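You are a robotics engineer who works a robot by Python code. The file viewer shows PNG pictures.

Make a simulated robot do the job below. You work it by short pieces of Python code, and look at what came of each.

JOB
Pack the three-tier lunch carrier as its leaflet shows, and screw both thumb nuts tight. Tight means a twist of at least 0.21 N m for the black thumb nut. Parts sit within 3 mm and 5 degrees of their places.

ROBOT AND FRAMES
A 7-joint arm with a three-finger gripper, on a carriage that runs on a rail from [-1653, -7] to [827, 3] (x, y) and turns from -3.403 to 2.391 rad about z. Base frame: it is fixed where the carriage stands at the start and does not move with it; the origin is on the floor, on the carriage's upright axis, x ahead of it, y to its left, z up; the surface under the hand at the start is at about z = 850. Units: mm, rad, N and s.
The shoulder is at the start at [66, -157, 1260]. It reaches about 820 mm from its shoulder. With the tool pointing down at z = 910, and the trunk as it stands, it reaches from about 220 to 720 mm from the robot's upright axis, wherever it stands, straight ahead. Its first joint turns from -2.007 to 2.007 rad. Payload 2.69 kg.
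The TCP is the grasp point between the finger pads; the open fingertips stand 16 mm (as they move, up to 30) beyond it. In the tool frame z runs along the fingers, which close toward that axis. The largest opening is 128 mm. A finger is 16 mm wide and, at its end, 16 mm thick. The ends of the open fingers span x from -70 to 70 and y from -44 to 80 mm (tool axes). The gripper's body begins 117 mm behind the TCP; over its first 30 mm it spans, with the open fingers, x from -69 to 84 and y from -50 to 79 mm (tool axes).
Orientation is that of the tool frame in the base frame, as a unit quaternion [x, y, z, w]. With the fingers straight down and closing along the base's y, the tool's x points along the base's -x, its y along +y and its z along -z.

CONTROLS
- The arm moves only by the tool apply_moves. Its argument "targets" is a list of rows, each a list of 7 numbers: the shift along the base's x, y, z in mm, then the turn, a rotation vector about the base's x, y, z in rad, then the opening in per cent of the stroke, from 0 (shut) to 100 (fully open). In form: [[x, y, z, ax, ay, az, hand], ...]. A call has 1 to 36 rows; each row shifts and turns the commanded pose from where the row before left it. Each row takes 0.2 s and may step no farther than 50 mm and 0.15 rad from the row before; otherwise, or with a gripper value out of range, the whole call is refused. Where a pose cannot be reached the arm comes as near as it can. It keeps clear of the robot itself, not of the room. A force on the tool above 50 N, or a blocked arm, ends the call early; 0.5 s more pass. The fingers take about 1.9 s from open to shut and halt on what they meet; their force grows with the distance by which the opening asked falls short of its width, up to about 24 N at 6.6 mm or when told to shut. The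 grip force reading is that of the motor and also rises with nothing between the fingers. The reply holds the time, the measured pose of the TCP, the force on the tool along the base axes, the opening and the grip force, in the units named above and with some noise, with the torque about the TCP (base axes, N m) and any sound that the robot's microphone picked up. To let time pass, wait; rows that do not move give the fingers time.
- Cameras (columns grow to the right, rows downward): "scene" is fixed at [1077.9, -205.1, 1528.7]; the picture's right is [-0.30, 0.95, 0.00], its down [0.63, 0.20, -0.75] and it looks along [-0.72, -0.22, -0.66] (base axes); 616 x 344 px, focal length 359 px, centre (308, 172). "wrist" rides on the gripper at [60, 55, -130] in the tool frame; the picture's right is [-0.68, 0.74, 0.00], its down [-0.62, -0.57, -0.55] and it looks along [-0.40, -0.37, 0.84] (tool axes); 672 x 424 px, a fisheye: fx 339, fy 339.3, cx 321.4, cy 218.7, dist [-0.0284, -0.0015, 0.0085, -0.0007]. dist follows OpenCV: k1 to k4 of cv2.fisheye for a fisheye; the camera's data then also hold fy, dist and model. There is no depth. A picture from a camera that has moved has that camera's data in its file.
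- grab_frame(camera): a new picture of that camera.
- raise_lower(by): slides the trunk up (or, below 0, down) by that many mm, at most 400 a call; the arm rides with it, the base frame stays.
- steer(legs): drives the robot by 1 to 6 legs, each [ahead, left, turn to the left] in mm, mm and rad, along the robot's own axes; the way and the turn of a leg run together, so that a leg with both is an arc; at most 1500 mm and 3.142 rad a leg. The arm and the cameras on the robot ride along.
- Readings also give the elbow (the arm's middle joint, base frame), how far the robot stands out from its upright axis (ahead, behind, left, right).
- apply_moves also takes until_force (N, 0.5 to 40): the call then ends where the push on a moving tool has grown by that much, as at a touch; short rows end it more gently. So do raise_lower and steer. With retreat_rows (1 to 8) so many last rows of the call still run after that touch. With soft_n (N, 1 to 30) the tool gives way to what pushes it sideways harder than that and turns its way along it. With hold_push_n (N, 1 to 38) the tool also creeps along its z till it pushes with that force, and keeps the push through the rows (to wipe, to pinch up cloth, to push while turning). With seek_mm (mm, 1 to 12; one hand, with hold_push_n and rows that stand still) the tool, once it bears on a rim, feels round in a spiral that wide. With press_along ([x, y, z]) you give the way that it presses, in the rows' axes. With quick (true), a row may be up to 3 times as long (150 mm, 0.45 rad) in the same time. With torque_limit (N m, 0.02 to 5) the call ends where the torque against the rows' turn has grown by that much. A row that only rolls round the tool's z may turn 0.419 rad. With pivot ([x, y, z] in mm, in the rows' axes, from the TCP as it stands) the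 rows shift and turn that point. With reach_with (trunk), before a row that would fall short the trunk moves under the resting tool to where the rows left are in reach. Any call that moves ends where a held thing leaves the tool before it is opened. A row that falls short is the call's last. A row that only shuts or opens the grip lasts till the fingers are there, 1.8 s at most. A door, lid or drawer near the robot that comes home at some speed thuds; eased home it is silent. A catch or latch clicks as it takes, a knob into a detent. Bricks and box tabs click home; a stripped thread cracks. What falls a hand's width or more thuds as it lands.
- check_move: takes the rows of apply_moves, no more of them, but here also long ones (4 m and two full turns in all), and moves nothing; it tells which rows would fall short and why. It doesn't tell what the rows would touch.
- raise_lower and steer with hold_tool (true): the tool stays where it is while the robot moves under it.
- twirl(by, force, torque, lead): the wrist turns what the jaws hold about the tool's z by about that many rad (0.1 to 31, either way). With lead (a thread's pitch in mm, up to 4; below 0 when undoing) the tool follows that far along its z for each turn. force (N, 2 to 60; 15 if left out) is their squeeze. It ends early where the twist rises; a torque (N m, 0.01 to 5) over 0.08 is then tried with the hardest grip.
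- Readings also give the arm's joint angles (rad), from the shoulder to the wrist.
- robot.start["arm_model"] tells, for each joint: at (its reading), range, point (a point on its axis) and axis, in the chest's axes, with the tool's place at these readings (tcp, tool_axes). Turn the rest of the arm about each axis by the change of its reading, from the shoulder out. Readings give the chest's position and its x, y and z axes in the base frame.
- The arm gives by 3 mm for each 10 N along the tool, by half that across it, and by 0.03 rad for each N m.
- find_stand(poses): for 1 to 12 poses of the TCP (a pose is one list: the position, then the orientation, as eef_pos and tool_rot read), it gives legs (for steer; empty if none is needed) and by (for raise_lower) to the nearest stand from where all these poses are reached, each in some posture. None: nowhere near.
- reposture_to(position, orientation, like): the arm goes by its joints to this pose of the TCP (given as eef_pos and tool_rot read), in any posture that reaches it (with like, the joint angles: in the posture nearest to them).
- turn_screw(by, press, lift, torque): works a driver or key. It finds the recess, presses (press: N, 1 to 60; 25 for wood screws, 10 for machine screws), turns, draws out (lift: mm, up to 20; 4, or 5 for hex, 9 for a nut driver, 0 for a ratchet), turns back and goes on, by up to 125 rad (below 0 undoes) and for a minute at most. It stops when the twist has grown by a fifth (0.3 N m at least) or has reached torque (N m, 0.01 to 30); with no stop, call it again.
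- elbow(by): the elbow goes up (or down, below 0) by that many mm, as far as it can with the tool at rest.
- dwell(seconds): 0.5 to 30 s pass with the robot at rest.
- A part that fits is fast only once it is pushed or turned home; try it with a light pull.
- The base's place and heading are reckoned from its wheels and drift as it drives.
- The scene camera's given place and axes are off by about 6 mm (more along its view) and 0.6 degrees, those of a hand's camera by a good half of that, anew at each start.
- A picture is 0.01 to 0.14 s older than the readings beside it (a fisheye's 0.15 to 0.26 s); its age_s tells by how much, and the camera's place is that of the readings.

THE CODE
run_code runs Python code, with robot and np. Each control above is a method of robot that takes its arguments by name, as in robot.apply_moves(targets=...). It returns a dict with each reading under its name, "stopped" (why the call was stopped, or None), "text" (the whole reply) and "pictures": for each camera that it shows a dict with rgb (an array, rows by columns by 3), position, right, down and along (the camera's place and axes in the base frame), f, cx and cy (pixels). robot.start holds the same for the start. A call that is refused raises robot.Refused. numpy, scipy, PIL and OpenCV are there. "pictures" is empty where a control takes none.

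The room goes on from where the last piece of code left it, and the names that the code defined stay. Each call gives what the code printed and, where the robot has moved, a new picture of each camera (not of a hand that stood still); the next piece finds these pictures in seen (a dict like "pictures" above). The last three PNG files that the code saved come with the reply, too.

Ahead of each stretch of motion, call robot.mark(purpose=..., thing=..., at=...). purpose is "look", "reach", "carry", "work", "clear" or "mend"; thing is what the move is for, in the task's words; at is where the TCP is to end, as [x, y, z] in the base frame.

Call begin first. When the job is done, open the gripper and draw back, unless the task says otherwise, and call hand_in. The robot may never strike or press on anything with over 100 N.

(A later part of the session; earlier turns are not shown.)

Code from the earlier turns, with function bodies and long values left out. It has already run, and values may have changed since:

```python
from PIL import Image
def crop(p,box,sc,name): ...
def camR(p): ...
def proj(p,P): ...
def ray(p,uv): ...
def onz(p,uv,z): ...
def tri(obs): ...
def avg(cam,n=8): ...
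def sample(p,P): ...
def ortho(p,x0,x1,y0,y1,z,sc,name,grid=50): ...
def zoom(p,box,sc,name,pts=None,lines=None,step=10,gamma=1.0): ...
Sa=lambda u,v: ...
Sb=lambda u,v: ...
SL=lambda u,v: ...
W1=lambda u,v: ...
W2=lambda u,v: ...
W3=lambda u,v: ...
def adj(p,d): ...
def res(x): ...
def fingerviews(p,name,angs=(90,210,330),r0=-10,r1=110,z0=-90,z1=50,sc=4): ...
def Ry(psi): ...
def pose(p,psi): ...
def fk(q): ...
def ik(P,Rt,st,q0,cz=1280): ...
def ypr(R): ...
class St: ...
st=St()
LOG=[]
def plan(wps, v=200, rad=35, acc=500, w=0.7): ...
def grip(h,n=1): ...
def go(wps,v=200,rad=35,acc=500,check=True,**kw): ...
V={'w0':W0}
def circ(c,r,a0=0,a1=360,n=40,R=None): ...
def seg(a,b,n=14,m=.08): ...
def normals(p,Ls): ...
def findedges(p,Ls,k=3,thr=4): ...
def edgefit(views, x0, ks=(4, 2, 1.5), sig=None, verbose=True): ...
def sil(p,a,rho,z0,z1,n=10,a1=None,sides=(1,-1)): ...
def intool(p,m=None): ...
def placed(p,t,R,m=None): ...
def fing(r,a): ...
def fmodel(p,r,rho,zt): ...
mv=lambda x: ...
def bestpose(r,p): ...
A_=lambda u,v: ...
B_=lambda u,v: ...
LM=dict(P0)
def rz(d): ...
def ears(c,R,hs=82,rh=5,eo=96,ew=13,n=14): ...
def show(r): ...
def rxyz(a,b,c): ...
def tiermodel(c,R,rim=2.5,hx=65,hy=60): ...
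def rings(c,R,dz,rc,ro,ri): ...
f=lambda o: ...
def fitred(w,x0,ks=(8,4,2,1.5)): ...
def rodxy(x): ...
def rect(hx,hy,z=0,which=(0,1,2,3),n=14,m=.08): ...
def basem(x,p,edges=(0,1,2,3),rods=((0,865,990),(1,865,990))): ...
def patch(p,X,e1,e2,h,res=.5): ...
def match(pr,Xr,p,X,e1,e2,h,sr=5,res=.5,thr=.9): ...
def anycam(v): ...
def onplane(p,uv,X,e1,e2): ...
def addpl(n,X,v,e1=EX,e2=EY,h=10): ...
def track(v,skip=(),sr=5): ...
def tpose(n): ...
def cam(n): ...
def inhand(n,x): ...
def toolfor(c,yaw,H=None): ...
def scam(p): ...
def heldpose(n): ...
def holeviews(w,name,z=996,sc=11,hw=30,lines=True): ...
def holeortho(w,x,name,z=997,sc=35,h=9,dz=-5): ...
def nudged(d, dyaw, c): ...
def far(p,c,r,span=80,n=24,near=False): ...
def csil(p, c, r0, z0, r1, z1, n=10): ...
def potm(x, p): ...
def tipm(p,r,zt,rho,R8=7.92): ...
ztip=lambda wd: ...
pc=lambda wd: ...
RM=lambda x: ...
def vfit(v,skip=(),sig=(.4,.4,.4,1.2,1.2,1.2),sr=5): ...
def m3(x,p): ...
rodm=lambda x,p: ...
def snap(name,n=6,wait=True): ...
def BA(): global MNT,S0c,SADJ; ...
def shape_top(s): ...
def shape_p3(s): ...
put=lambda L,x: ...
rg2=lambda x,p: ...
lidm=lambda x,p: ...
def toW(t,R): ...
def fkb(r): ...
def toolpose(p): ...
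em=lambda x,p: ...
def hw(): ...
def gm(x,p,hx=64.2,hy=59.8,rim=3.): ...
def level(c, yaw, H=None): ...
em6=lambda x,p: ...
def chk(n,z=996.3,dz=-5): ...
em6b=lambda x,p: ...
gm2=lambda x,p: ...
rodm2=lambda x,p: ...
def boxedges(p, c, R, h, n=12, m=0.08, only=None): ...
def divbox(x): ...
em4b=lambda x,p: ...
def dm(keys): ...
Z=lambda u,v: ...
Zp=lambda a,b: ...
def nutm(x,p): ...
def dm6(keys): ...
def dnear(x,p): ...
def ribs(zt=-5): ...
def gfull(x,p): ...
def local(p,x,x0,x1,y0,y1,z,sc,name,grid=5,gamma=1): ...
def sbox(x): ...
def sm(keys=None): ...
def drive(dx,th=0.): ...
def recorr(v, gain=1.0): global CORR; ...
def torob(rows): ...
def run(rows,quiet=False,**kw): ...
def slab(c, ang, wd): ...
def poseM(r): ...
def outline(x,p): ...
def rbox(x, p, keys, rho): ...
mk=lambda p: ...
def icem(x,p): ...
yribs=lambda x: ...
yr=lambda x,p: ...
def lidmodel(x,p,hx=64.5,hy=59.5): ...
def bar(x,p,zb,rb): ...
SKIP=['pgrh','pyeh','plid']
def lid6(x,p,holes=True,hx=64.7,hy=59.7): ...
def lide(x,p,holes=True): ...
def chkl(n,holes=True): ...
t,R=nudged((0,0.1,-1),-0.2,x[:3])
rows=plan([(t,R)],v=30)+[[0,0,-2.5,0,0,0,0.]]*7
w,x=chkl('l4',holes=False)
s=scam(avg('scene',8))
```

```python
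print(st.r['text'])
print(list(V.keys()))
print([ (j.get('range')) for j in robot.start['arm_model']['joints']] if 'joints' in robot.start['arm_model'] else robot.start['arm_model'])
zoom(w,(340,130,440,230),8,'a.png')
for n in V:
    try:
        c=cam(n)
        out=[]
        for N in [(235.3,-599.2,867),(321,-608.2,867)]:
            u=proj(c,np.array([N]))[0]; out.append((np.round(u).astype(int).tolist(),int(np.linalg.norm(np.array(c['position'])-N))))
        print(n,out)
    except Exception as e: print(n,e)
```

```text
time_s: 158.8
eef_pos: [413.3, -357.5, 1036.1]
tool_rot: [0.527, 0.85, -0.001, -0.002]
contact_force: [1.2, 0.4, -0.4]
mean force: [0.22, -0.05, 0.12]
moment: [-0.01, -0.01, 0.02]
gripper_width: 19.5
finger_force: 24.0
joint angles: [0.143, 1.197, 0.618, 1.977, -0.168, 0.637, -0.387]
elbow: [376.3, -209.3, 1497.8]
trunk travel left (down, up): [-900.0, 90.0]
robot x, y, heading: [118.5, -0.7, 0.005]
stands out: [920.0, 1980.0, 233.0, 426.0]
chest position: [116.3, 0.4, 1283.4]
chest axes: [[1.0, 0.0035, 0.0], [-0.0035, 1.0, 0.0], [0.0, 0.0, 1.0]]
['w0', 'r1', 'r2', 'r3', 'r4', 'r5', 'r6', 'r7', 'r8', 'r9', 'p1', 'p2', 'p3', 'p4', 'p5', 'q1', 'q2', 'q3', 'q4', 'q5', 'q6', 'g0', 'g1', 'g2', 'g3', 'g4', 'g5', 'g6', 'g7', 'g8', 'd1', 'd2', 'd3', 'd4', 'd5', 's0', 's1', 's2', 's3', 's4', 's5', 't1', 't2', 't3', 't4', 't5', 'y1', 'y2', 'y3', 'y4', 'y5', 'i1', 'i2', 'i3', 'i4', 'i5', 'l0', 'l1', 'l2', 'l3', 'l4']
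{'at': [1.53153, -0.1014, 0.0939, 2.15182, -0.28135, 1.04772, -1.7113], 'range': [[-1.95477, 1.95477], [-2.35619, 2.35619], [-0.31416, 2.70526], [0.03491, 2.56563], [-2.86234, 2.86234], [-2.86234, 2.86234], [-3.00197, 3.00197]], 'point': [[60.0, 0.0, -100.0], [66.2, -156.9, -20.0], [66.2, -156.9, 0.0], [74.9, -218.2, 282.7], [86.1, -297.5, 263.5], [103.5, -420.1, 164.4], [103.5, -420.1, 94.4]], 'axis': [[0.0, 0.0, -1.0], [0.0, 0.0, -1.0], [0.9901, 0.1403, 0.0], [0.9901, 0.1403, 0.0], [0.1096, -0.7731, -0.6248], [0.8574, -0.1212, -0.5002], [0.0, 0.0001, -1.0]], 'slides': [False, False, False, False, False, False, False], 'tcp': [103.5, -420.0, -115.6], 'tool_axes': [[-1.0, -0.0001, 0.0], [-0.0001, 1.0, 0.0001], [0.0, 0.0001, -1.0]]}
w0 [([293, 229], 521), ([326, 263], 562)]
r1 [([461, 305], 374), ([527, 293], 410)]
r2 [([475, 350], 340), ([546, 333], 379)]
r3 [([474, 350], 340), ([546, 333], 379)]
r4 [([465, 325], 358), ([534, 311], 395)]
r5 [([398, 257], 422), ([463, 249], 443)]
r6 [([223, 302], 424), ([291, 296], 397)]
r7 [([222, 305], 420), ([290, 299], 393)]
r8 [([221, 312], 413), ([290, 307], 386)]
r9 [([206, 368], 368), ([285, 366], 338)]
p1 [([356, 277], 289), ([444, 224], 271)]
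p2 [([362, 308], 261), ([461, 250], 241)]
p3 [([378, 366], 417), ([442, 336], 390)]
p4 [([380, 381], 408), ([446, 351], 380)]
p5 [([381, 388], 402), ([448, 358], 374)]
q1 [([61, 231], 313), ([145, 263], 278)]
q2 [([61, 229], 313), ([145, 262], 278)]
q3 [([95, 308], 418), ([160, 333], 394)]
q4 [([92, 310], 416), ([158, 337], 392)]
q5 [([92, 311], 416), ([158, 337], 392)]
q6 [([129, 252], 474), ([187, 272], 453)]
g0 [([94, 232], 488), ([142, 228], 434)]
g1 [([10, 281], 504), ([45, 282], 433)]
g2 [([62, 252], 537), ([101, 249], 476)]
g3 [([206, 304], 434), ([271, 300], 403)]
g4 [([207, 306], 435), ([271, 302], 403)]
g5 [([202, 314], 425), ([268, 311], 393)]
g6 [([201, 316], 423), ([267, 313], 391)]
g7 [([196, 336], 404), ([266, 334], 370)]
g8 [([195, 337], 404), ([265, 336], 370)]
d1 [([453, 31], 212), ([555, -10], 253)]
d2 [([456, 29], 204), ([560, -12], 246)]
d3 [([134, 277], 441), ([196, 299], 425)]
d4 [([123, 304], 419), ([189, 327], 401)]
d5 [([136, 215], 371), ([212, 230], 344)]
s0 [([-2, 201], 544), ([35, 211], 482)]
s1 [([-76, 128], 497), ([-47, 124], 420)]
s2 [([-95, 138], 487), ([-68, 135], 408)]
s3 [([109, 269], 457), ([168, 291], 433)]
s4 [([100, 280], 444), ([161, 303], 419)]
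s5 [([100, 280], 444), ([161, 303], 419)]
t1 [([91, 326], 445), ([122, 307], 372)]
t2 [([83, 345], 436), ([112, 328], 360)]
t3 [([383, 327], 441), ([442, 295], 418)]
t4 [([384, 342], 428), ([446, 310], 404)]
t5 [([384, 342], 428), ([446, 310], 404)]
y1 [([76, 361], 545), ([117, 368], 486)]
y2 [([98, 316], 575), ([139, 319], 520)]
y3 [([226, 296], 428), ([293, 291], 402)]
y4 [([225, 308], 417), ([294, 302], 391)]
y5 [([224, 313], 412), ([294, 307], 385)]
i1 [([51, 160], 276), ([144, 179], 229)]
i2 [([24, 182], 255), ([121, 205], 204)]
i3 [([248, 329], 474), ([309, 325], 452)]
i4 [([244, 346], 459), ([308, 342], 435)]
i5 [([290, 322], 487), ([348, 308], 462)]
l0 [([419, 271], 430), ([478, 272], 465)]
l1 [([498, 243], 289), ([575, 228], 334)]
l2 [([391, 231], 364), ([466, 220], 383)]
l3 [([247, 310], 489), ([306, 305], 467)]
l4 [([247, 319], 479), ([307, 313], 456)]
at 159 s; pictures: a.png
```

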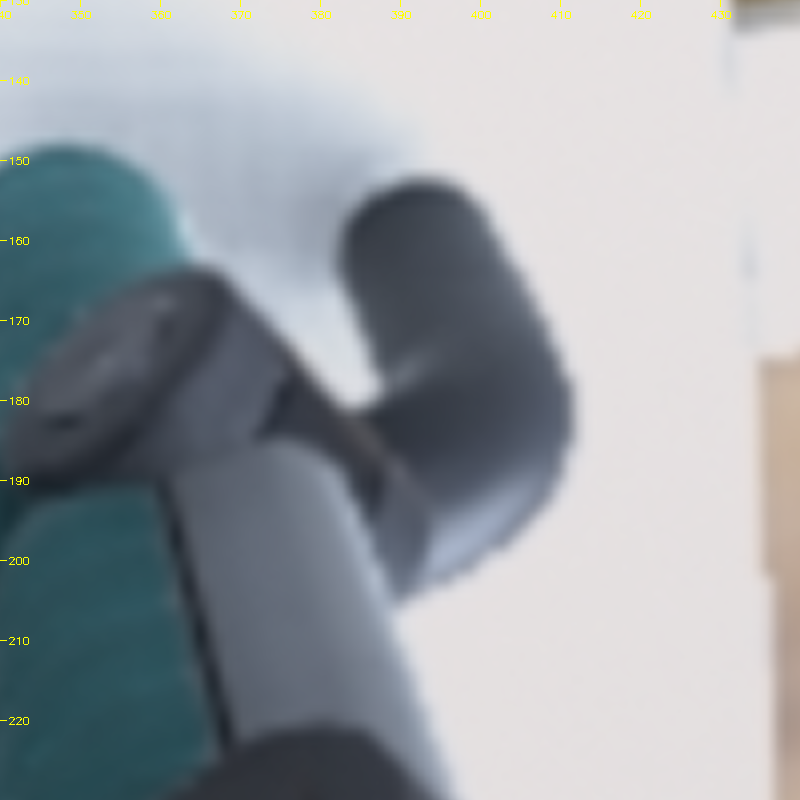

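```python
LID=x.copy()
x4=np.r_[x[:3],x[5]]
local(w,x4,-100,100,-40,40,0,6,'a.png',grid=10)
print((onz(w,np.array([392.,161.]),988.4)-x[:3])@rz(x[5]))
ims=[]
for n,N in [('d2',(235.3,-599.2)),('p2',(235.3,-599.2)),('l1',(235.3,-599.2)),('i2',(321,-608.2)),('p2',(321,-608.2)),('q2',(321,-608.2))]:
    ims.append(local(cam(n),np.r_[N,866.8,0],-22,22,-22,22,0,10,None,grid=10,gamma=.55))
Image.fromarray(np.vstack([np.hstack(ims[:3]),np.hstack(ims[3:])])).save('b.png')
c=cam('l0');print(c['position'])
Image.fromarray(np.clip(V['l0']['rgb'],0,255).astype(np.uint8)).resize((1344,848),Image.BICUBIC).save('c.png')
```

```text
[39.84225805  0.54537713  0.05689386]
[ 122.36932646 -317.75112157 1172.14326855]
at 159 s; pictures: a.png, b.png, c.png
```

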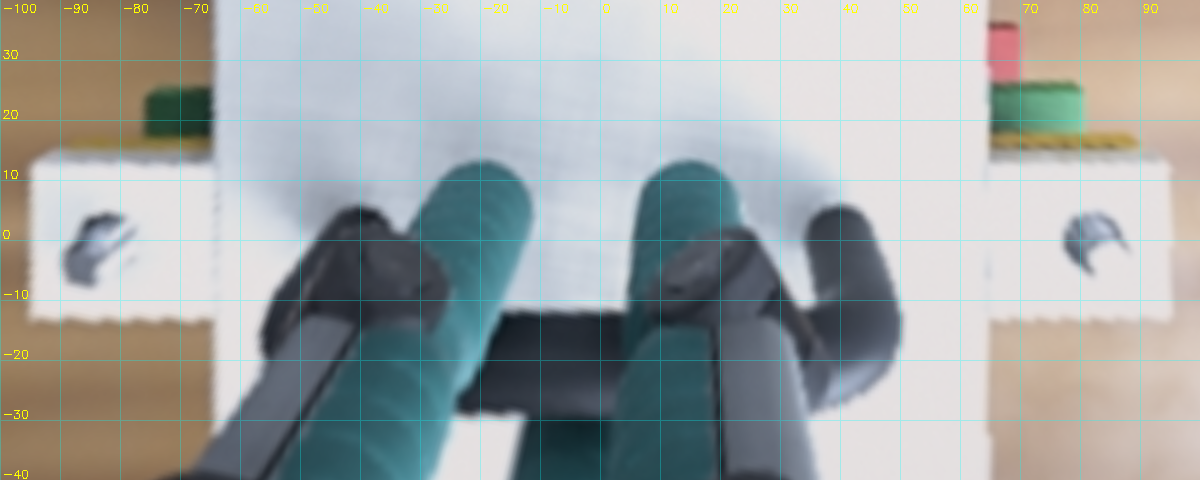

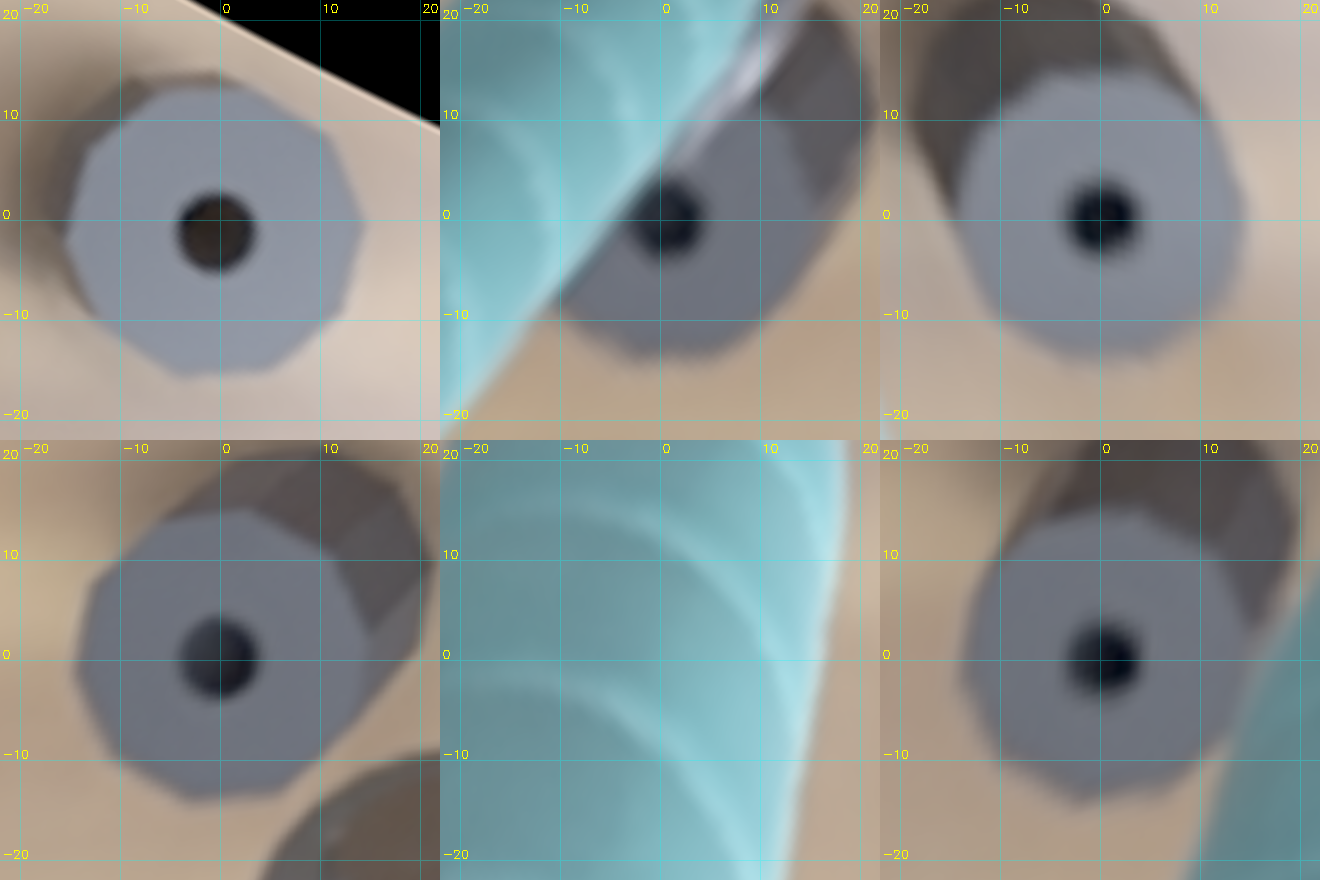

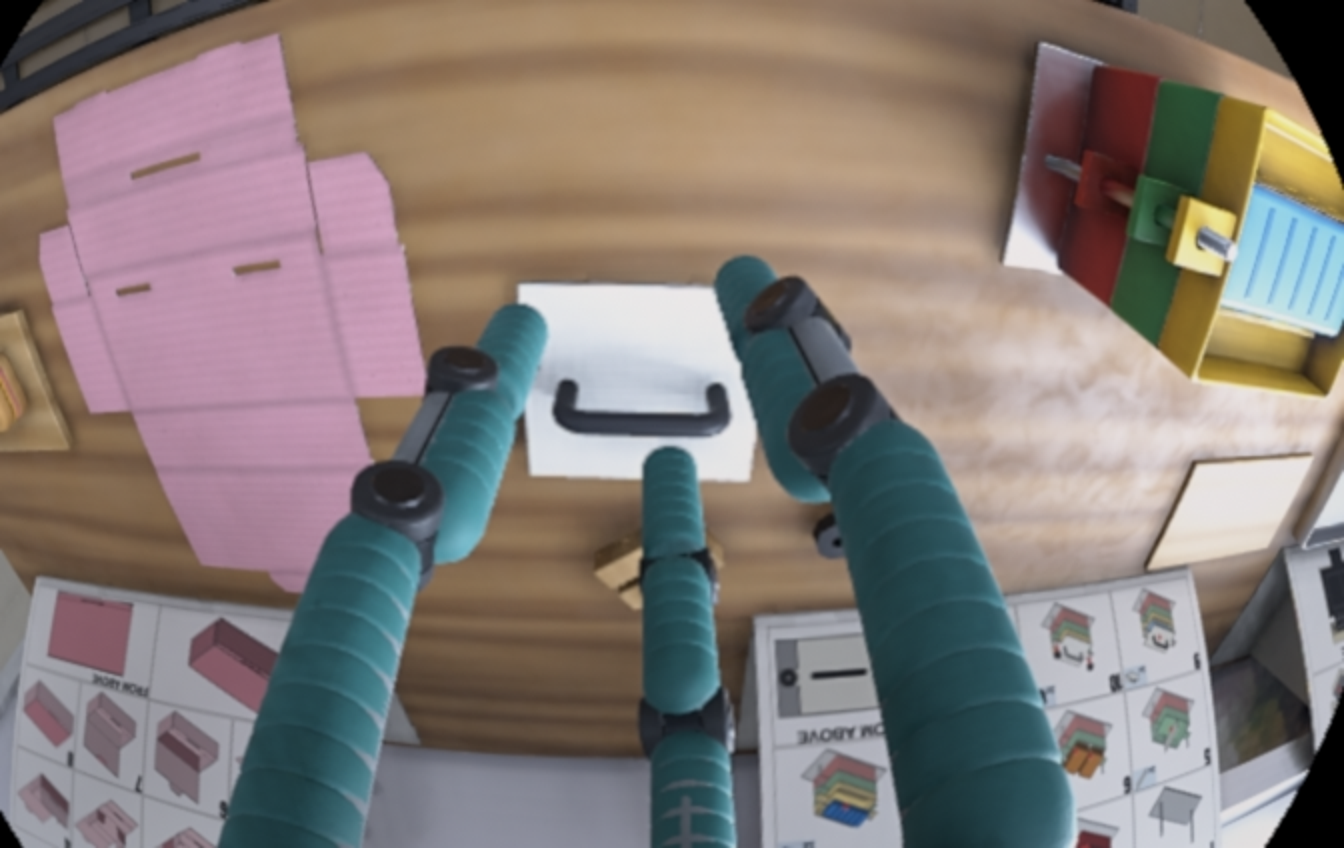

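```python
for k,v in LM.items(): print(k,np.round(v,1))
rows=plan([((413.5,-358.3,1085),None,36),((345,-530,1050),-48.4,36),((321,-608.2,960),-48.4,36),((321,-608.2,915),-48.4,36)],rad=45)
print(len(rows));print(robot.check_move(targets=rows)['text'])
P=st.p+np.cumsum(np.array(rows)[:,:3],0);print(np.round(P))
```

```text
lidh- [  33.6 -491.   854.7]
lidh+ [ 197.1 -500.1  854.4]
lid-+ [  54.3 -432.9  854.3]
lid-- [  48.  -551.5  854.7]
lid+- [ 177.  -559.   853.7]
lid++ [ 182.8 -439.7  852.2]
redh- [  45.6 -339.1  900.8]
redh+ [ 209.5 -337.2  900.9]
red-- [  64.1 -396.8  903.4]
red+- [ 193.  -396.1  903.2]
red++ [ 189.5 -278.6  903.2]
nut1 [ 235.2 -599.   866.7]
nut2 [ 321.4 -608.3  866.2]
pot1 [ 295.5 -497.6  892.2]
pot2 [ 437.6 -496.4  892.1]
base-- [ 309.6 -417.9  856.9]
base+- [ 508.2 -429.3  857.1]
base++ [ 514.6 -306.6  857.2]
rod1top [ 330.  -357.7  994.7]
grh- [ 552.4 -487.7  888.1]
grh+ [ 717.1 -487.3  887.7]
yeh- [ 565.6 -341.7  873.7]
gr-- [ 571.8 -545.4  890.6]
gr+- [ 698.2 -545.4  890.1]
gr++ [ 699.  -428.2  890.4]
gr-+ [ 571.2 -427.5  891.6]
s1-+ [ 564.9 -566.5  885.1]
s1++ [ 615.2 -563.7  883.8]
s1+- [ 621.5 -662.7  885.1]
s1-- [ 570.  -664.5  884.6]
s2-+ [ 673.  -609.7  885.2]
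s2++ [ 722.2 -623.7  884.8]
s2+- [ 694.6 -719.1  885.3]
s2-- [ 644.9 -704.5  885.7]
Lb- [ 190.6 -680.1  853.4]
Lt- [ 190.1 -831.3 1112.8]
pink [  -5.  -496.8  851.2]
div- [  76.5 -648.6  889.9]
div+ [ 168.9 -583.3  889.6]
Ln- [ 211.6 -703.6  893.8]
Ln+ [ 286.7 -703.4  892.8]
Lg1 [ 297.8 -728.9  934.4]
Lg2 [ 400.5 -727.8  935.6]
L0 [ 344.7 -713.7  911.6]
L1 [ 364.3 -719.1  921.2]
L2 [ 325.6 -711.6  907.3]
L3 [ 412.2 -723.   928.5]
L4 [ 449.1 -702.   892.6]
L5 [ 549.9 -700.3  889.8]
L6 [ 445.6 -750.2  976. ]
L7 [ 543.8 -744.3  965.5]
L8 [ 499.4 -725.   932.7]
L9 [ 408.4 -774.6 1017.7]
L10 [ 473.1 -789.8 1046. ]
L11 [ 329.  -743.4  966.3]
L12 [ 535.9 -785.1 1037.9]
L13 [ 214.9 -705.1  900.4]
L14 [ 347.  -768.4 1009.2]
L15 [ 211.7 -704.   893.5]
L16 [ 286.7 -703.3  893.1]
L17 [ 244.  -749.9  978.4]
L18 [ 208.6 -767.  1003. ]
L19 [ 310.3 -767.  1003.5]
L20 [ 250.6 -794.  1049.1]
L21 [ 209.1 -810.9 1079.6]
L22 [ 309.5 -810.4 1079.1]
P0 [  -5.7 -496.8  850.2]
P1 [ -52.5 -498.8  849.6]
P2 [ -53.8 -642.1  850.2]
P3 [-244.4 -644.2  850.3]
P4 [-130.9 -662.6  850.1]
P5 [ -18.6 -357.1  850. ]
P6 [ -49.8 -358.8  849.9]
P7 [ -61.9 -286.2  849.9]
P8 [ -97.8 -410.6  850. ]
P9 [-145.3 -340.5  851.5]
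P10 [-200.2 -409.5  851.5]
plidh- [  33.9 -491.6  854. ]
plidh+ [ 197.7 -500.8  853.9]
plid-+ [  54.6 -433.   853.9]
plid-- [  48.5 -551.6  854.1]
plid+- [ 177.1 -560.9  851.6]
plid++ [ 183.1 -440.   851.9]
pgrh- [ 552.9 -487.6  888.1]
pyeh- [ 566.4 -341.6  873.6]
pgrh+ [ 716.5 -487.2  888.3]
pnut1 [ 235.6 -599.3  866.4]
pnut2 [ 321.4 -608.   866.8]
B-+ [ 317.4 -296.1  860.4]
B++ [ 515.  -307.   857.5]
B-- [ 309.4 -418.7  858. ]
B+- [ 509.5 -430.5  856. ]
Ktab [ 805.9 -436.7  852.6]
Dbd1 [ 540.2 -668.6  856.5]
Dbd2 [ 540.3 -558.4  853.8]
pyeh+ [ 729.2 -342.   874.3]
12
every row is in reach
[[ 413. -358. 1046.]
 [ 412. -363. 1073.]
 [ 398. -397. 1077.]
 [ 384. -432. 1070.]
 [ 370. -467. 1063.]
 [ 356. -502. 1055.]
 [ 344. -534. 1039.]
 [ 335. -562. 1014.]
 [ 328. -586.  985.]
 [ 322. -605.  953.]
 [ 321. -608.  925.]
 [ 321. -608.  915.]]
at 159 s; pictures: scene, wrist
```

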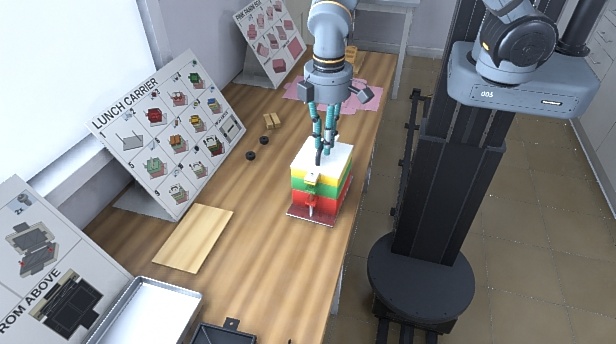

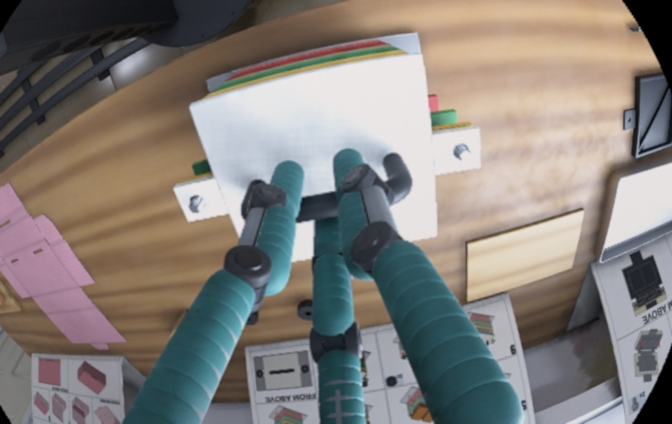

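```python
robot.mark(purpose='clear',thing='lid',at=[413.5,-358.3,1075])
grip(30)
rows=plan([((413.5,-358.3,1100),None,35),((345,-530,1055),-48.4,36),((321.5,-608.2,960),-48.4,36),((321.5,-608.2,912),-48.4,36)],rad=45)
print(np.round(st.p+np.cumsum(np.array(rows)[:,:3],0))[:4])
robot.mark(purpose='reach',thing='black thumb nut',at=[321.5,-608.2,883.5])
r=run(rows)
w=snap('n1');w=vfit('n1',SKIP,sig=(1,1,.7,1.2,1.2,2))
local(w,np.r_[321.2,-608.1,866.8,0],-35,35,-35,35,0,12,'a.png',grid=10,gamma=.55);
```

```text
t=159.6 pos [ 413.8 -357.7 1036.1] fk [ 412.  -357.7 1036.2] cmd [ 413.5 -358.3 1036.1] ypr [-63.7    0.26   0.02] F [-0.9, 0.6, 0.0] M [0.03, 0.02, 0.0] w 38.5 ff 0.1 q [0.143, 1.197, 0.618, 1.977, -0.168, 0.637, -0.387] cz 1283.4
  STOP: None ['mean force: [-0.03, 0.0, 0.39]']
[[ 413. -358. 1045.]
 [ 413. -359. 1073.]
 [ 404. -383. 1092.]
 [ 390. -416. 1085.]]
t=162.5 pos [ 321.3 -608.2  911.1] fk [ 318.5 -607.9  911.9] cmd [ 321.5 -608.2  912. ] ypr [-48.41   0.26  -0.01] F [-0.1, -0.4, 0.7] M [0.02, -0.02, -0.01] w 44.2 ff 0.0 q [0.908, 0.569, 1.33, 0.953, -0.278, 1.002, -0.892] cz 1283.4
t=163.0 pos [ 321.6 -607.8  911.2] fk [ 320.2 -607.8  912.3] cmd [ 321.5 -608.2  912. ] ypr [-48.52   0.35  -0.22] F [0.4, 0.0, -0.1] M [0.02, 0.01, 0.01] w 44.2 ff 0.1 q [0.904, 0.572, 1.328, 0.956, -0.274, 0.998, -0.89] cz 1283.4
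  STOP: None ['mean force: [-0.25, 0.06, -0.08]']
n1 tool [ 321.  -608.2  911.8] [-48.46   0.35  -0.22]
n1 7 landmarks ['L1', 'L5', 'L7', 'L8', 'L16', 'pnut1', 'pnut2'] dv [0.13 0.76 0.33 0.15 0.17 2.59] rms 0.14
at 163 s; pictures: scene, wrist, a.png
```

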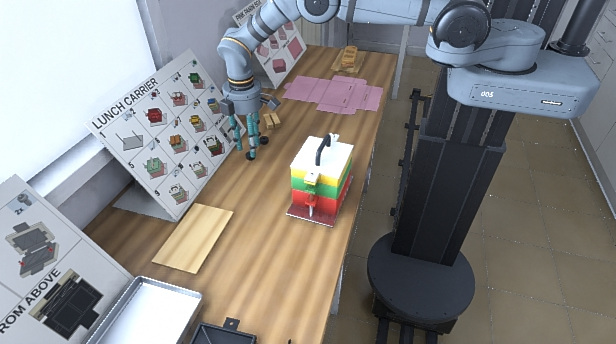

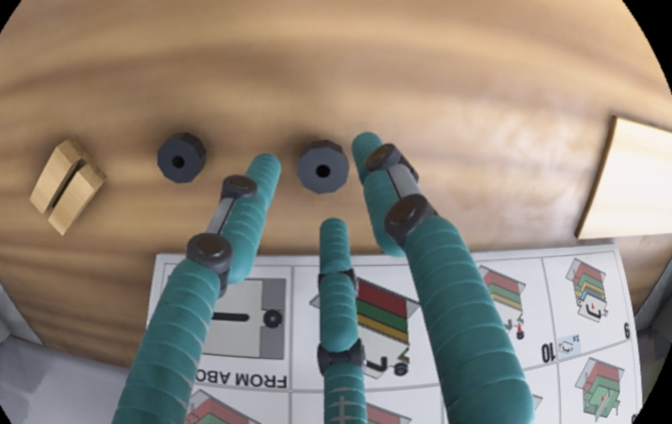

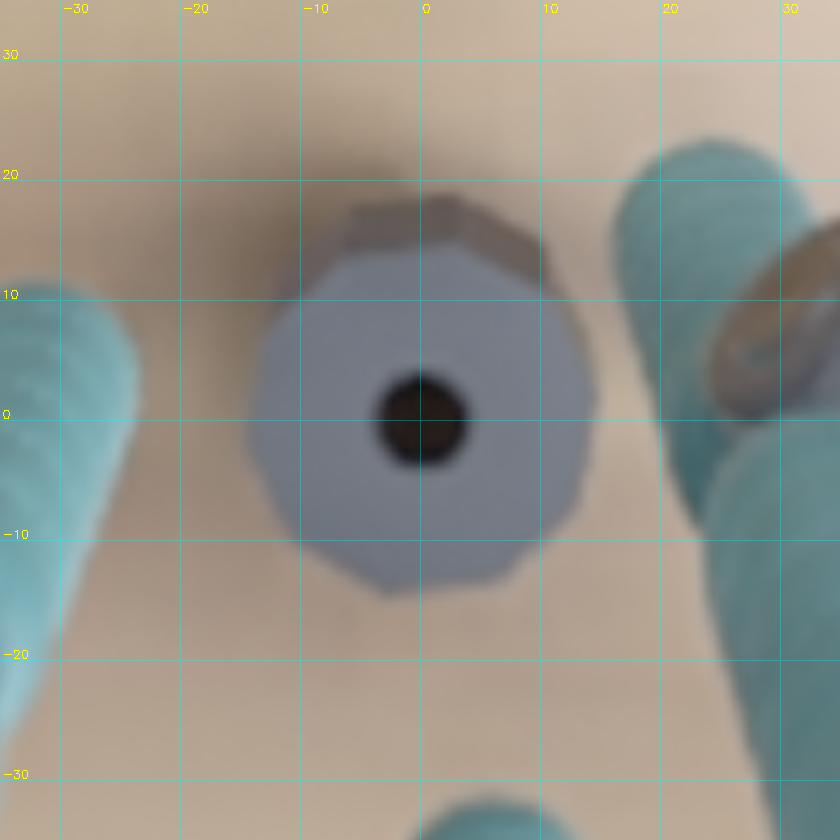

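```python
def deca(x,p,skip=()):
    # x: top centre(3), roll,pitch,yaw, R, rh
    a=np.radians(np.arange(11)*36.);Vx=np.c_[x[6]*np.cos(a),x[6]*np.sin(a),0*a]
    L=[np.linspace(Vx[i]*.85+Vx[i+1]*.15,Vx[i]*.15+Vx[i+1]*.85,6) for i in range(10) if i not in skip]+[circ(np.zeros(3),x[7],n=24)]
    return [l@rxyz(*x[3:6]).T+x[:3] for l in L]
xn=edgefit([(w,deca)],[321.3,-608.1,866.8,0,0,7,15,3.85],ks=(2,1.5),sig=[5,5,.2,.1,.1,5,1,1])
print(tpose('n1')[0],ypr(tpose('n1')[1]))
xn1=edgefit([(w,deca)],[235.5,-599.2,866.8,0,0,3,15,3.85],ks=(2,1.5),sig=[5,5,.2,.1,.1,5,1,1])
im=zoom(w,(200,240,640,424),3,None);Image.fromarray(im[::-1,::-1]).save('a.png')
s=scam(avg('scene',8));zoom(s,(225,115,285,175),14,'b.png',gamma=.6,lines=deca(xn,s)+deca(xn1,s));zoom(s,(280,125,360,225),10,'c.png');
```

```text
fit [ 321.34 -608.14  866.8     0.01   -0.01    7.26   15.01    3.97] n 88 med 0.09
[ 321.15954882 -607.41358558  912.09258793] [-48.31   0.36  -0.22]
fit [ 235.6  -599.19  866.8     0.01   -0.      2.91   14.92    4.01] n 87 med 0.09
at 163 s; pictures: a.png, b.png, c.png
```

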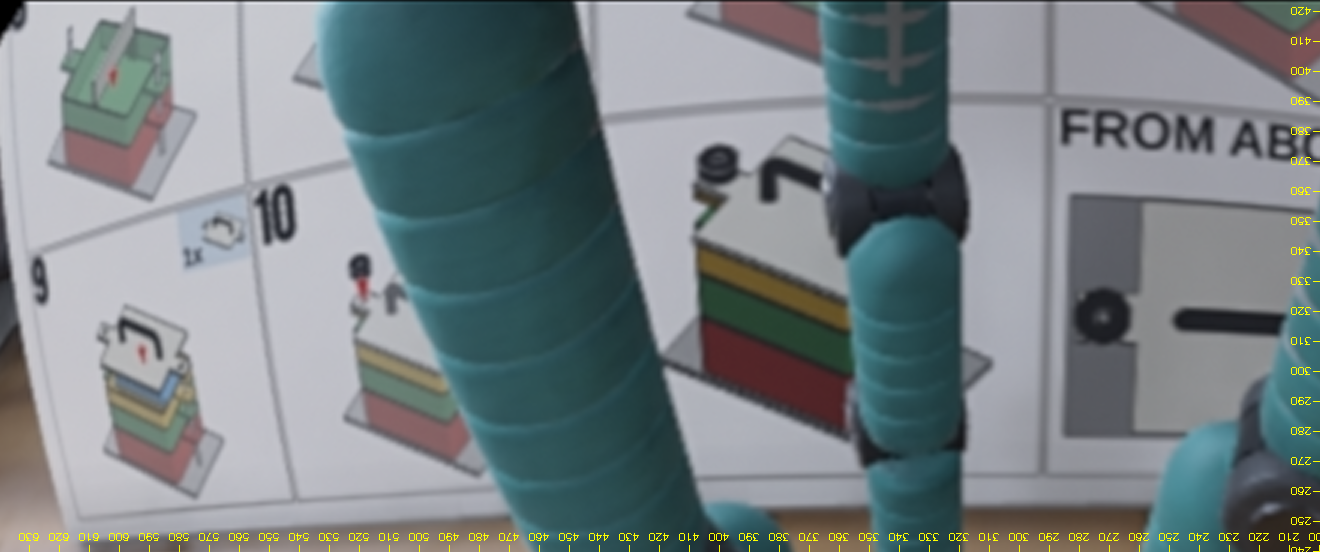

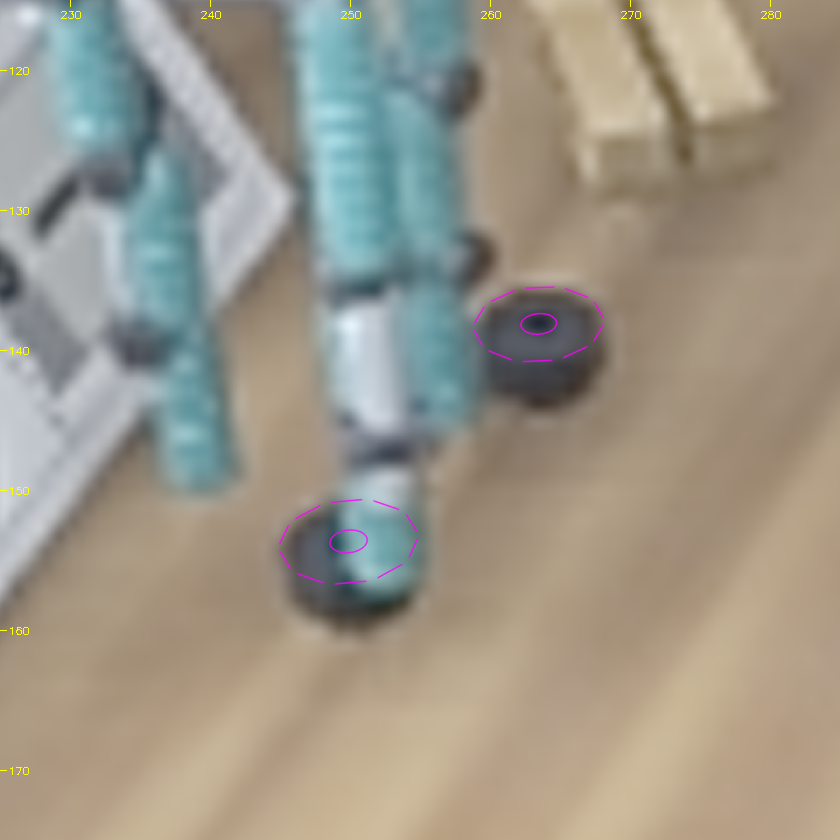

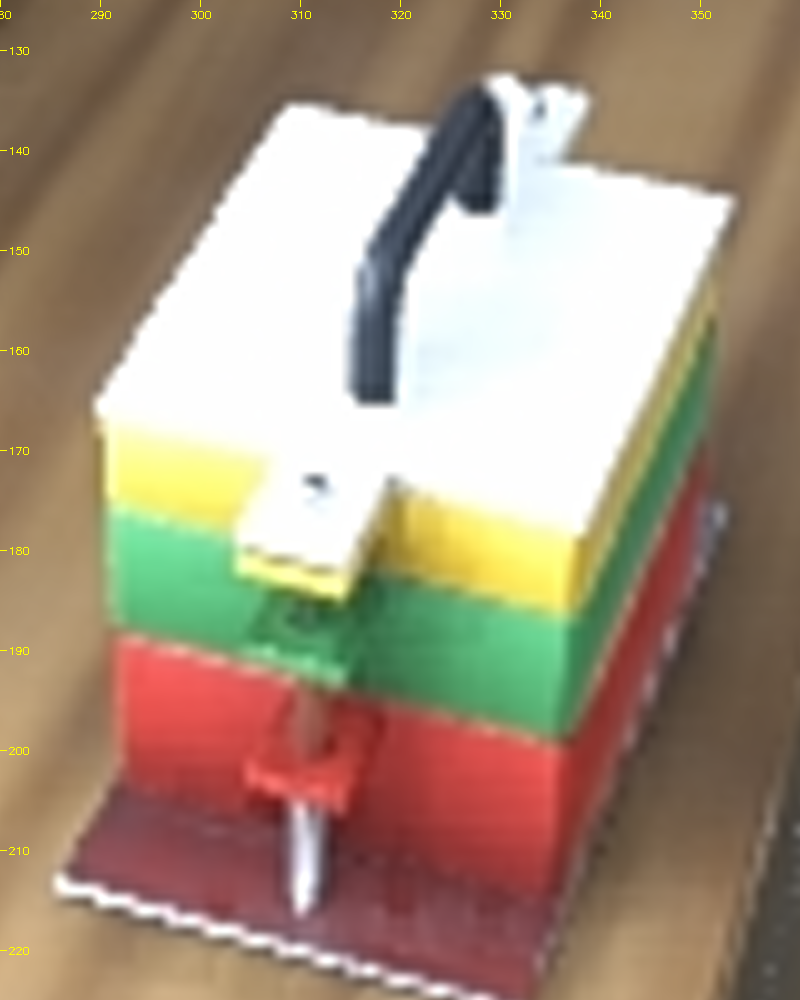

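```python
r=go([((321.6,-608.7,883.3),None,30)],v=80)
r=grip(0)
SKIP+=['pnut2']
w=snap('n2');w=vfit('n2',SKIP,sig=(1,1,.7,1.2,1.2,2))
print(tpose('n2')[0],ypr(tpose('n2')[1]))
local(w,np.r_[321.3,-608.1,866.8,0],-35,35,-35,35,0,12,'a.png',grid=10,gamma=.55);
```

```text
t=164.1 pos [ 319.8 -608.2  882.8] fk [ 318.8 -608.   883.2] cmd [ 321.6 -608.7  883.3] ypr [-48.41   0.2   -0.16] F [-0.3, -1.3, -0.3] M [0.01, 0.02, 0.01] w 38.3 ff 0.0 q [0.932, 0.539, 1.412, 0.897, -0.267, 0.972, -0.874] cz 1283.4
t=164.8 pos [ 319.9 -608.1  882.7] fk [ 320.1 -607.8  883.7] cmd [ 321.6 -608.7  883.3] ypr [-48.41   0.2   -0.16] F [0.5, -0.6, 0.6] M [0.05, -0.04, 0.02] w 28.9 ff 23.6 q [0.93, 0.539, 1.41, 0.899, -0.267, 0.972, -0.874] cz 1283.4
  STOP: None ['mean force: [0.07, 0.08, 0.03]']
t=165.3 pos [ 319.9 -608.1  882.8] fk [ 320.1 -607.7  883.7] cmd [ 321.6 -608.7  883.3] ypr [-48.41   0.2   -0.16] F [0.5, -0.4, -1.3] M [0.02, -0.01, -0.03] w 29.2 ff 23.7 q [0.93, 0.539, 1.41, 0.899, -0.267, 0.972, -0.874] cz 1283.4
  STOP: None ['mean force: [0.28, 0.04, -0.21]']
n2 tool [ 320.7 -608.   883.3] [-48.44   0.32  -0.06]
n2 5 landmarks ['L4', 'L5', 'L8', 'L16', 'pnut1'] dv [0.2  0.14 0.2  0.13 0.18 2.17] rms 0.12
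[ 320.88295201 -607.88700531  883.44711793] [-48.31   0.33  -0.05]
at 165 s; pictures: scene, wrist, a.png
```

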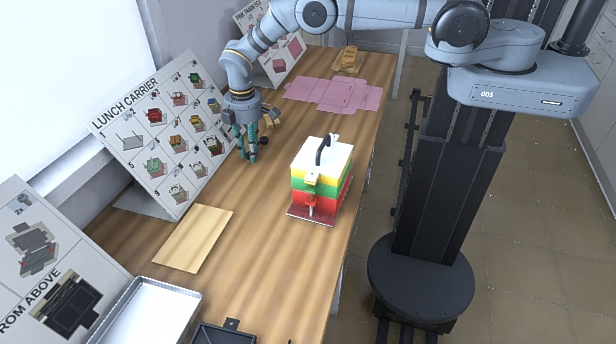

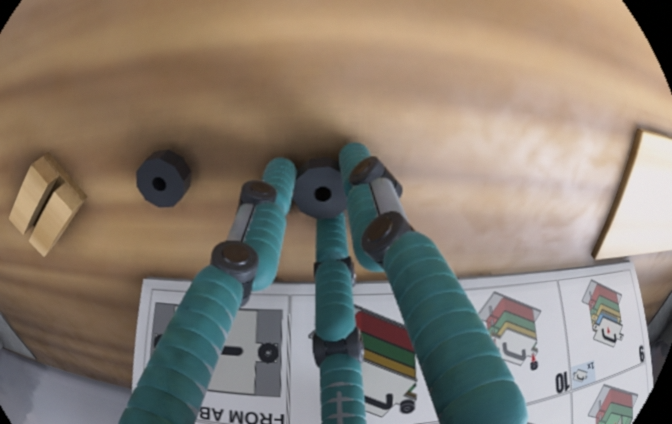

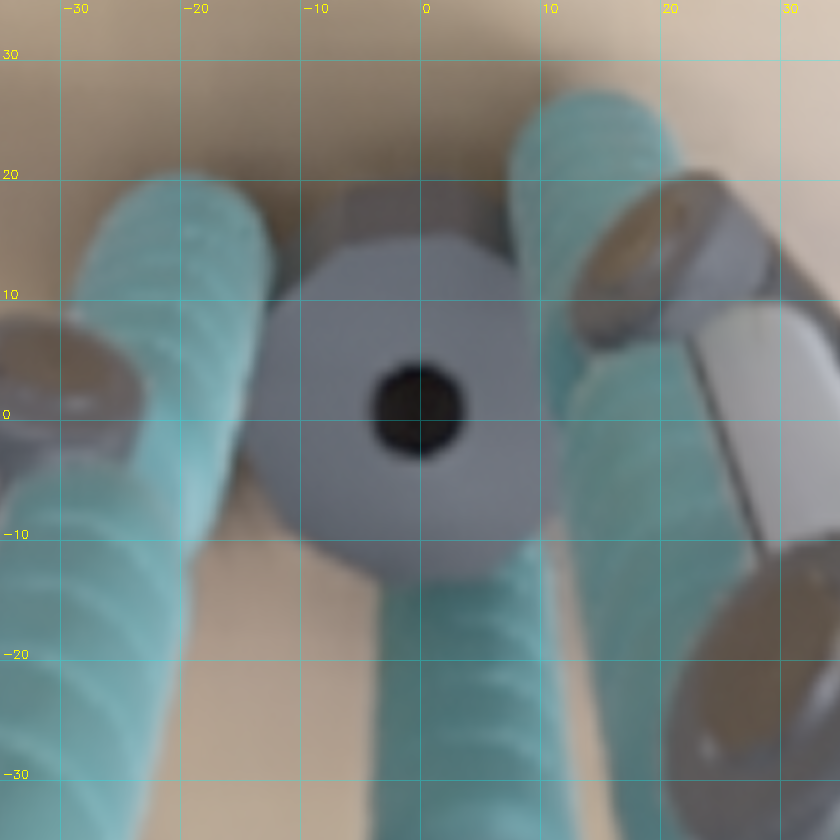

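```python
def nutvis(x,p,R=15.):
    # hole + the visible flats (toward the camera, and the far-left ones)
    x8=np.r_[x[:6],R,3.98];L=deca(x8,p);c=np.asarray(p['position'])-x[:3];ac=np.degrees(np.arctan2(c[1],c[0]));out=[L[-1]]
    for l in L[:-1]:
        d=l-x[:3];a=(np.degrees(np.arctan2(d[:,1],d[:,0]))-ac+180)%360-180
        ok=((a>-28)&(a<52))|(a>100)|(a<-125)
        if ok.sum()>=3: out.append(l[ok])
    return out
xh=edgefit([(w,nutvis)],[321.1,-607.4,866.8,0,0,7],ks=(2,1.5),sig=[5,5,.1,.1,.1,5]);HELD=inhand('n2',xh);print(HELD[0])
ROD2=np.array([494.2,-367.6]);ROD1=np.array([330.5,-358.0])
robot.mark(purpose='carry',thing='black thumb nut',at=[494.2,-367.6,1029])
wps=[((321.6,-608.7,960),None,None),((430,-470,1085),None,None),((494.6,-367.9,1105),None,None),((494.6,-367.9,1070),None,None)]
print(np.round(st.p+np.cumsum(np.array(plan(wps,rad=45))[:,:3],0)))
r=go(wps,rad=45)
w=snap('n3');w=vfit('n3',SKIP,sig=(1,1,.7,1.2,1.2,2))
print(tpose('n3')[0],ypr(tpose('n3')[1]),heldpose('n3'))
xh=edgefit([(w,nutvis)],heldpose('n3'),ks=(2,1.5),sig=[1,1,.1,.1,.1,5])
local(w,np.r_[ROD2,996.5,0],-35,35,-30,30,0,14,'a.png',grid=5,gamma=1.5);
```

```text
fit [ 321.07 -607.23  866.91   -0.07    0.02    6.47] n 65 med 0.12
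[ 0.31806655  0.65718062 16.53748322]
[[ 322. -609.  893.]
 [ 322. -609.  922.]
 [ 328. -600.  960.]
 [ 345. -579.  987.]
 [ 365. -553. 1010.]
 [ 384. -528. 1032.]
 [ 404. -503. 1055.]
 [ 424. -477. 1076.]
 [ 445. -446. 1089.]
 [ 466. -414. 1096.]
 [ 486. -381. 1099.]
 [ 495. -368. 1080.]
 [ 495. -368. 1070.]]
t=168.5 pos [ 494.1 -367.1 1071. ] fk [ 492.  -368.1 1070.6] cmd [ 494.6 -367.9 1070. ] ypr [-48.41   0.2   -0.16] F [-0.2, 0.0, 0.4] M [-0.01, 0.01, -0.01] w 29.2 ff 24.1 q [0.175, 0.956, 0.613, 1.785, -0.236, 0.867, -0.503] cz 1283.8
t=169.0 pos [ 494.  -367.4 1071. ] fk [ 492.2 -368.2 1070.7] cmd [ 494.6 -367.9 1070. ] ypr [-48.41   0.2   -0.16] F [-0.2, 1.1, -0.8] M [0.01, 0.03, -0.01] w 29.2 ff 24.0 q [0.175, 0.955, 0.613, 1.785, -0.237, 0.867, -0.503] cz 1283.8
  STOP: None ['mean force: [0.15, -0.3, -0.18]']
n3 tool [ 493.  -367.9 1070.8] [-48.43   0.31  -0.11]
n3 13 landmarks ['L1', 'L3', 'L4', 'L6', 'L15', 'P0', 'P1', 'P2', 'P4', 'pnut1', 'B-+', 'B++', 'Ktab'] dv [-0.01  0.42 -0.25  0.22  0.44  1.34] rms 0.14
[ 493.03294919 -367.48023503 1070.51743017] [-48.35   0.34  -0.1 ] [ 493.21582564 -366.83357335 1053.97748493   -0.10805643    0.02910636    6.43435484]
fit [ 493.3  -366.84 1054.04   -0.18    0.04    6.15] n 63 med 0.12
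at 169 s; pictures: scene, wrist, a.png
```

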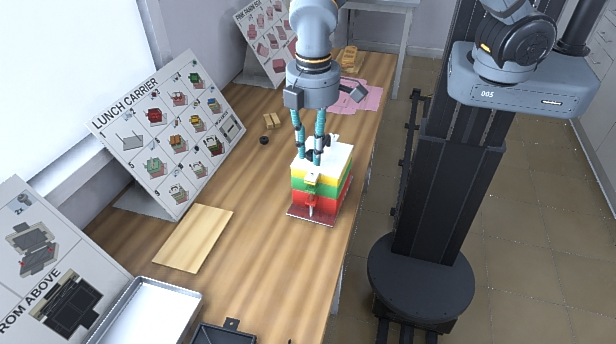

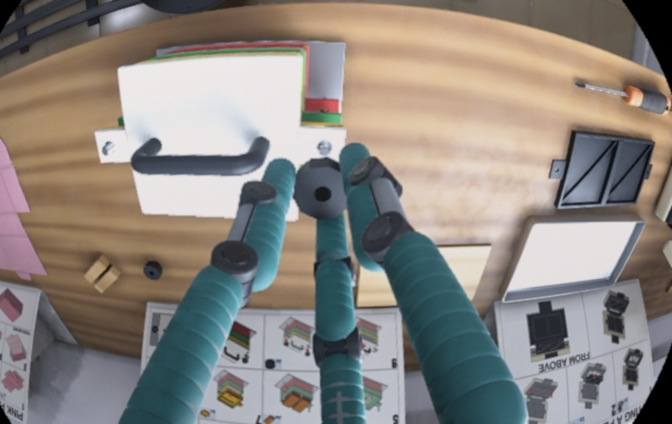

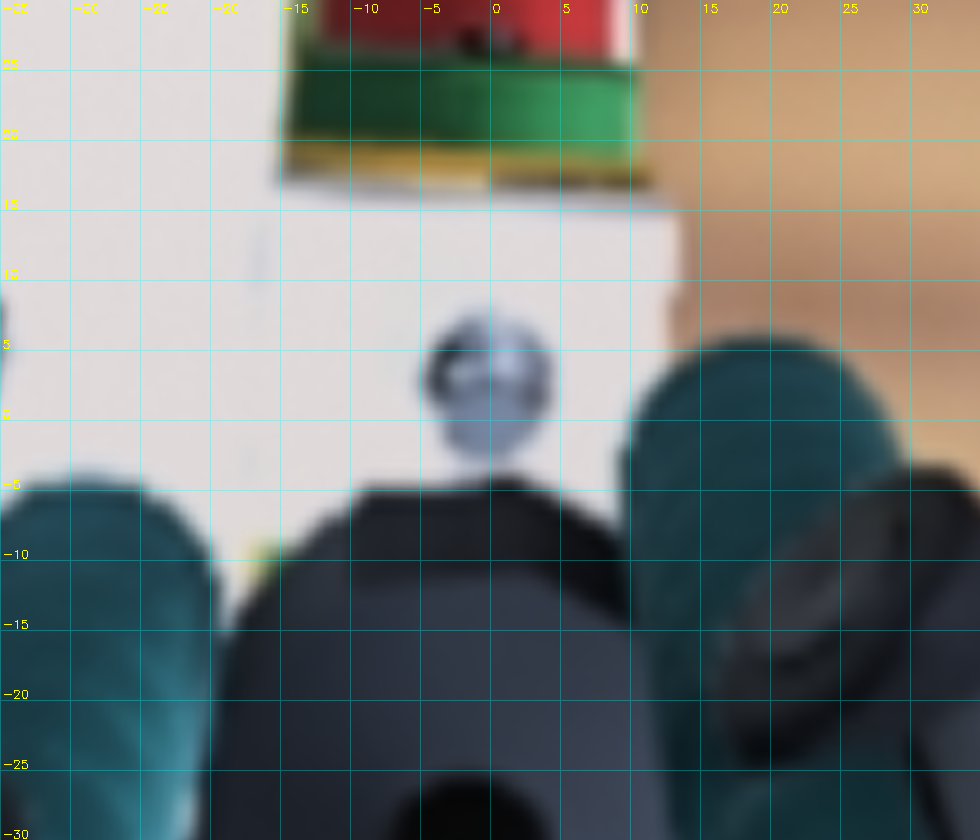

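```python
xr=edgefit([(w,lambda x,p:[far(p,np.r_[x[:2],996.5],x[2],80)])],[494.1,-367.6,3.1],ks=(1.5,1),sig=[2,2,.3])
def lido(x,p,side=1):
    # lid top outline: x=pose6 + half sizes
    a,b=x[6],x[7]
    L=[seg((-a,-b,0),(-a,-16,0)),seg((-a,16,0),(-a,b,0)),seg((-a,-b,0),(0,-b,0)),seg((-95.1,-13,0),(-95.1,13,0),8),seg((-95,-13.1,0),(-66,-13.1,0),8),seg((-a,b,-5),(a,b,-5),24),seg((66,13.1,-5),(95,13.1,-5),10),seg((a,20,-5),(a,b,-5))]
    return [l@rxyz(*x[3:6]).T+x[:3] for l in L]
XL=edgefit([(w,lido)],np.r_[LID[:3],0,0,LID[5],64.5,60],ks=(2,1.5),sig=[1,1,.3,.1,.1,1,1,1])
zoom(w,(80,30,380,230),4,'a.png',lines=lido(XL,w))
r=go([((494.6+.75,-367.9-.75,1033),None,None)],v=80)
w=snap('n4');w=vfit('n4',SKIP,sig=(1,1,.7,1.2,1.2,2))
xh=edgefit([(w,nutvis)],heldpose('n4'),ks=(2,1.5),sig=[1,1,.1,.1,.1,5])
XL4=edgefit([(w,lido)],XL,ks=(2,1.5),sig=[2,2,.3,.05,.05,1,.02,.02]);print(np.round(XL4-XL,2))
zoom(w,(40,40,380,280),3.5,'b.png',lines=lido(XL4,w));
```

```text
fit [ 494.03 -366.88    3.54] n 22 med 0.12
fit [ 412.98 -362.65  988.71   -0.04    0.14   -3.74   64.67   59.59] n 114 med 0.12
t=170.2 pos [ 494.4 -368.3 1031.6] fk [ 492.4 -367.2 1032. ] cmd [ 495.3 -368.6 1033. ] ypr [-48.41   0.2   -0.16] F [-0.4, -0.2, 0.6] M [0.01, 0.0, 0.01] w 29.2 ff 23.2 q [0.157, 0.976, 0.709, 1.798, -0.202, 0.742, -0.468] cz 1283.8
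t=170.7 pos [ 494.4 -368.2 1031.9] fk [ 492.6 -367.2 1032.8] cmd [ 495.3 -368.6 1033. ] ypr [-48.41   0.2   -0.16] F [-0.2, 0.6, -0.1] M [-0.01, -0.03, -0.02] w 29.2 ff 24.3 q [0.157, 0.976, 0.707, 1.798, -0.202, 0.744, -0.469] cz 1283.8
  STOP: None ['mean force: [0.66, -0.21, 0.27]']
n4 tool [ 493.6 -368.  1032.6] [-48.45   0.34  -0.06]
n4 12 landmarks ['L0', 'L1', 'L3', 'L4', 'L15', 'P0', 'P2', 'P4', 'pnut1', 'B-+', 'B++', 'Ktab'] dv [-0.    0.29  0.21 -0.27  0.07  1.41] rms 0.17
fit [ 493.87 -367.04 1016.38   -0.17    0.05    6.9 ] n 66 med 0.1
fit [ 413.16 -362.57  988.82   -0.04    0.14   -3.73   64.66   59.59] n 110 med 0.11
[ 0.18  0.08  0.11 -0.01  0.    0.01 -0.    0.  ]
at 171 s; pictures: scene, wrist, a.png, b.png
```

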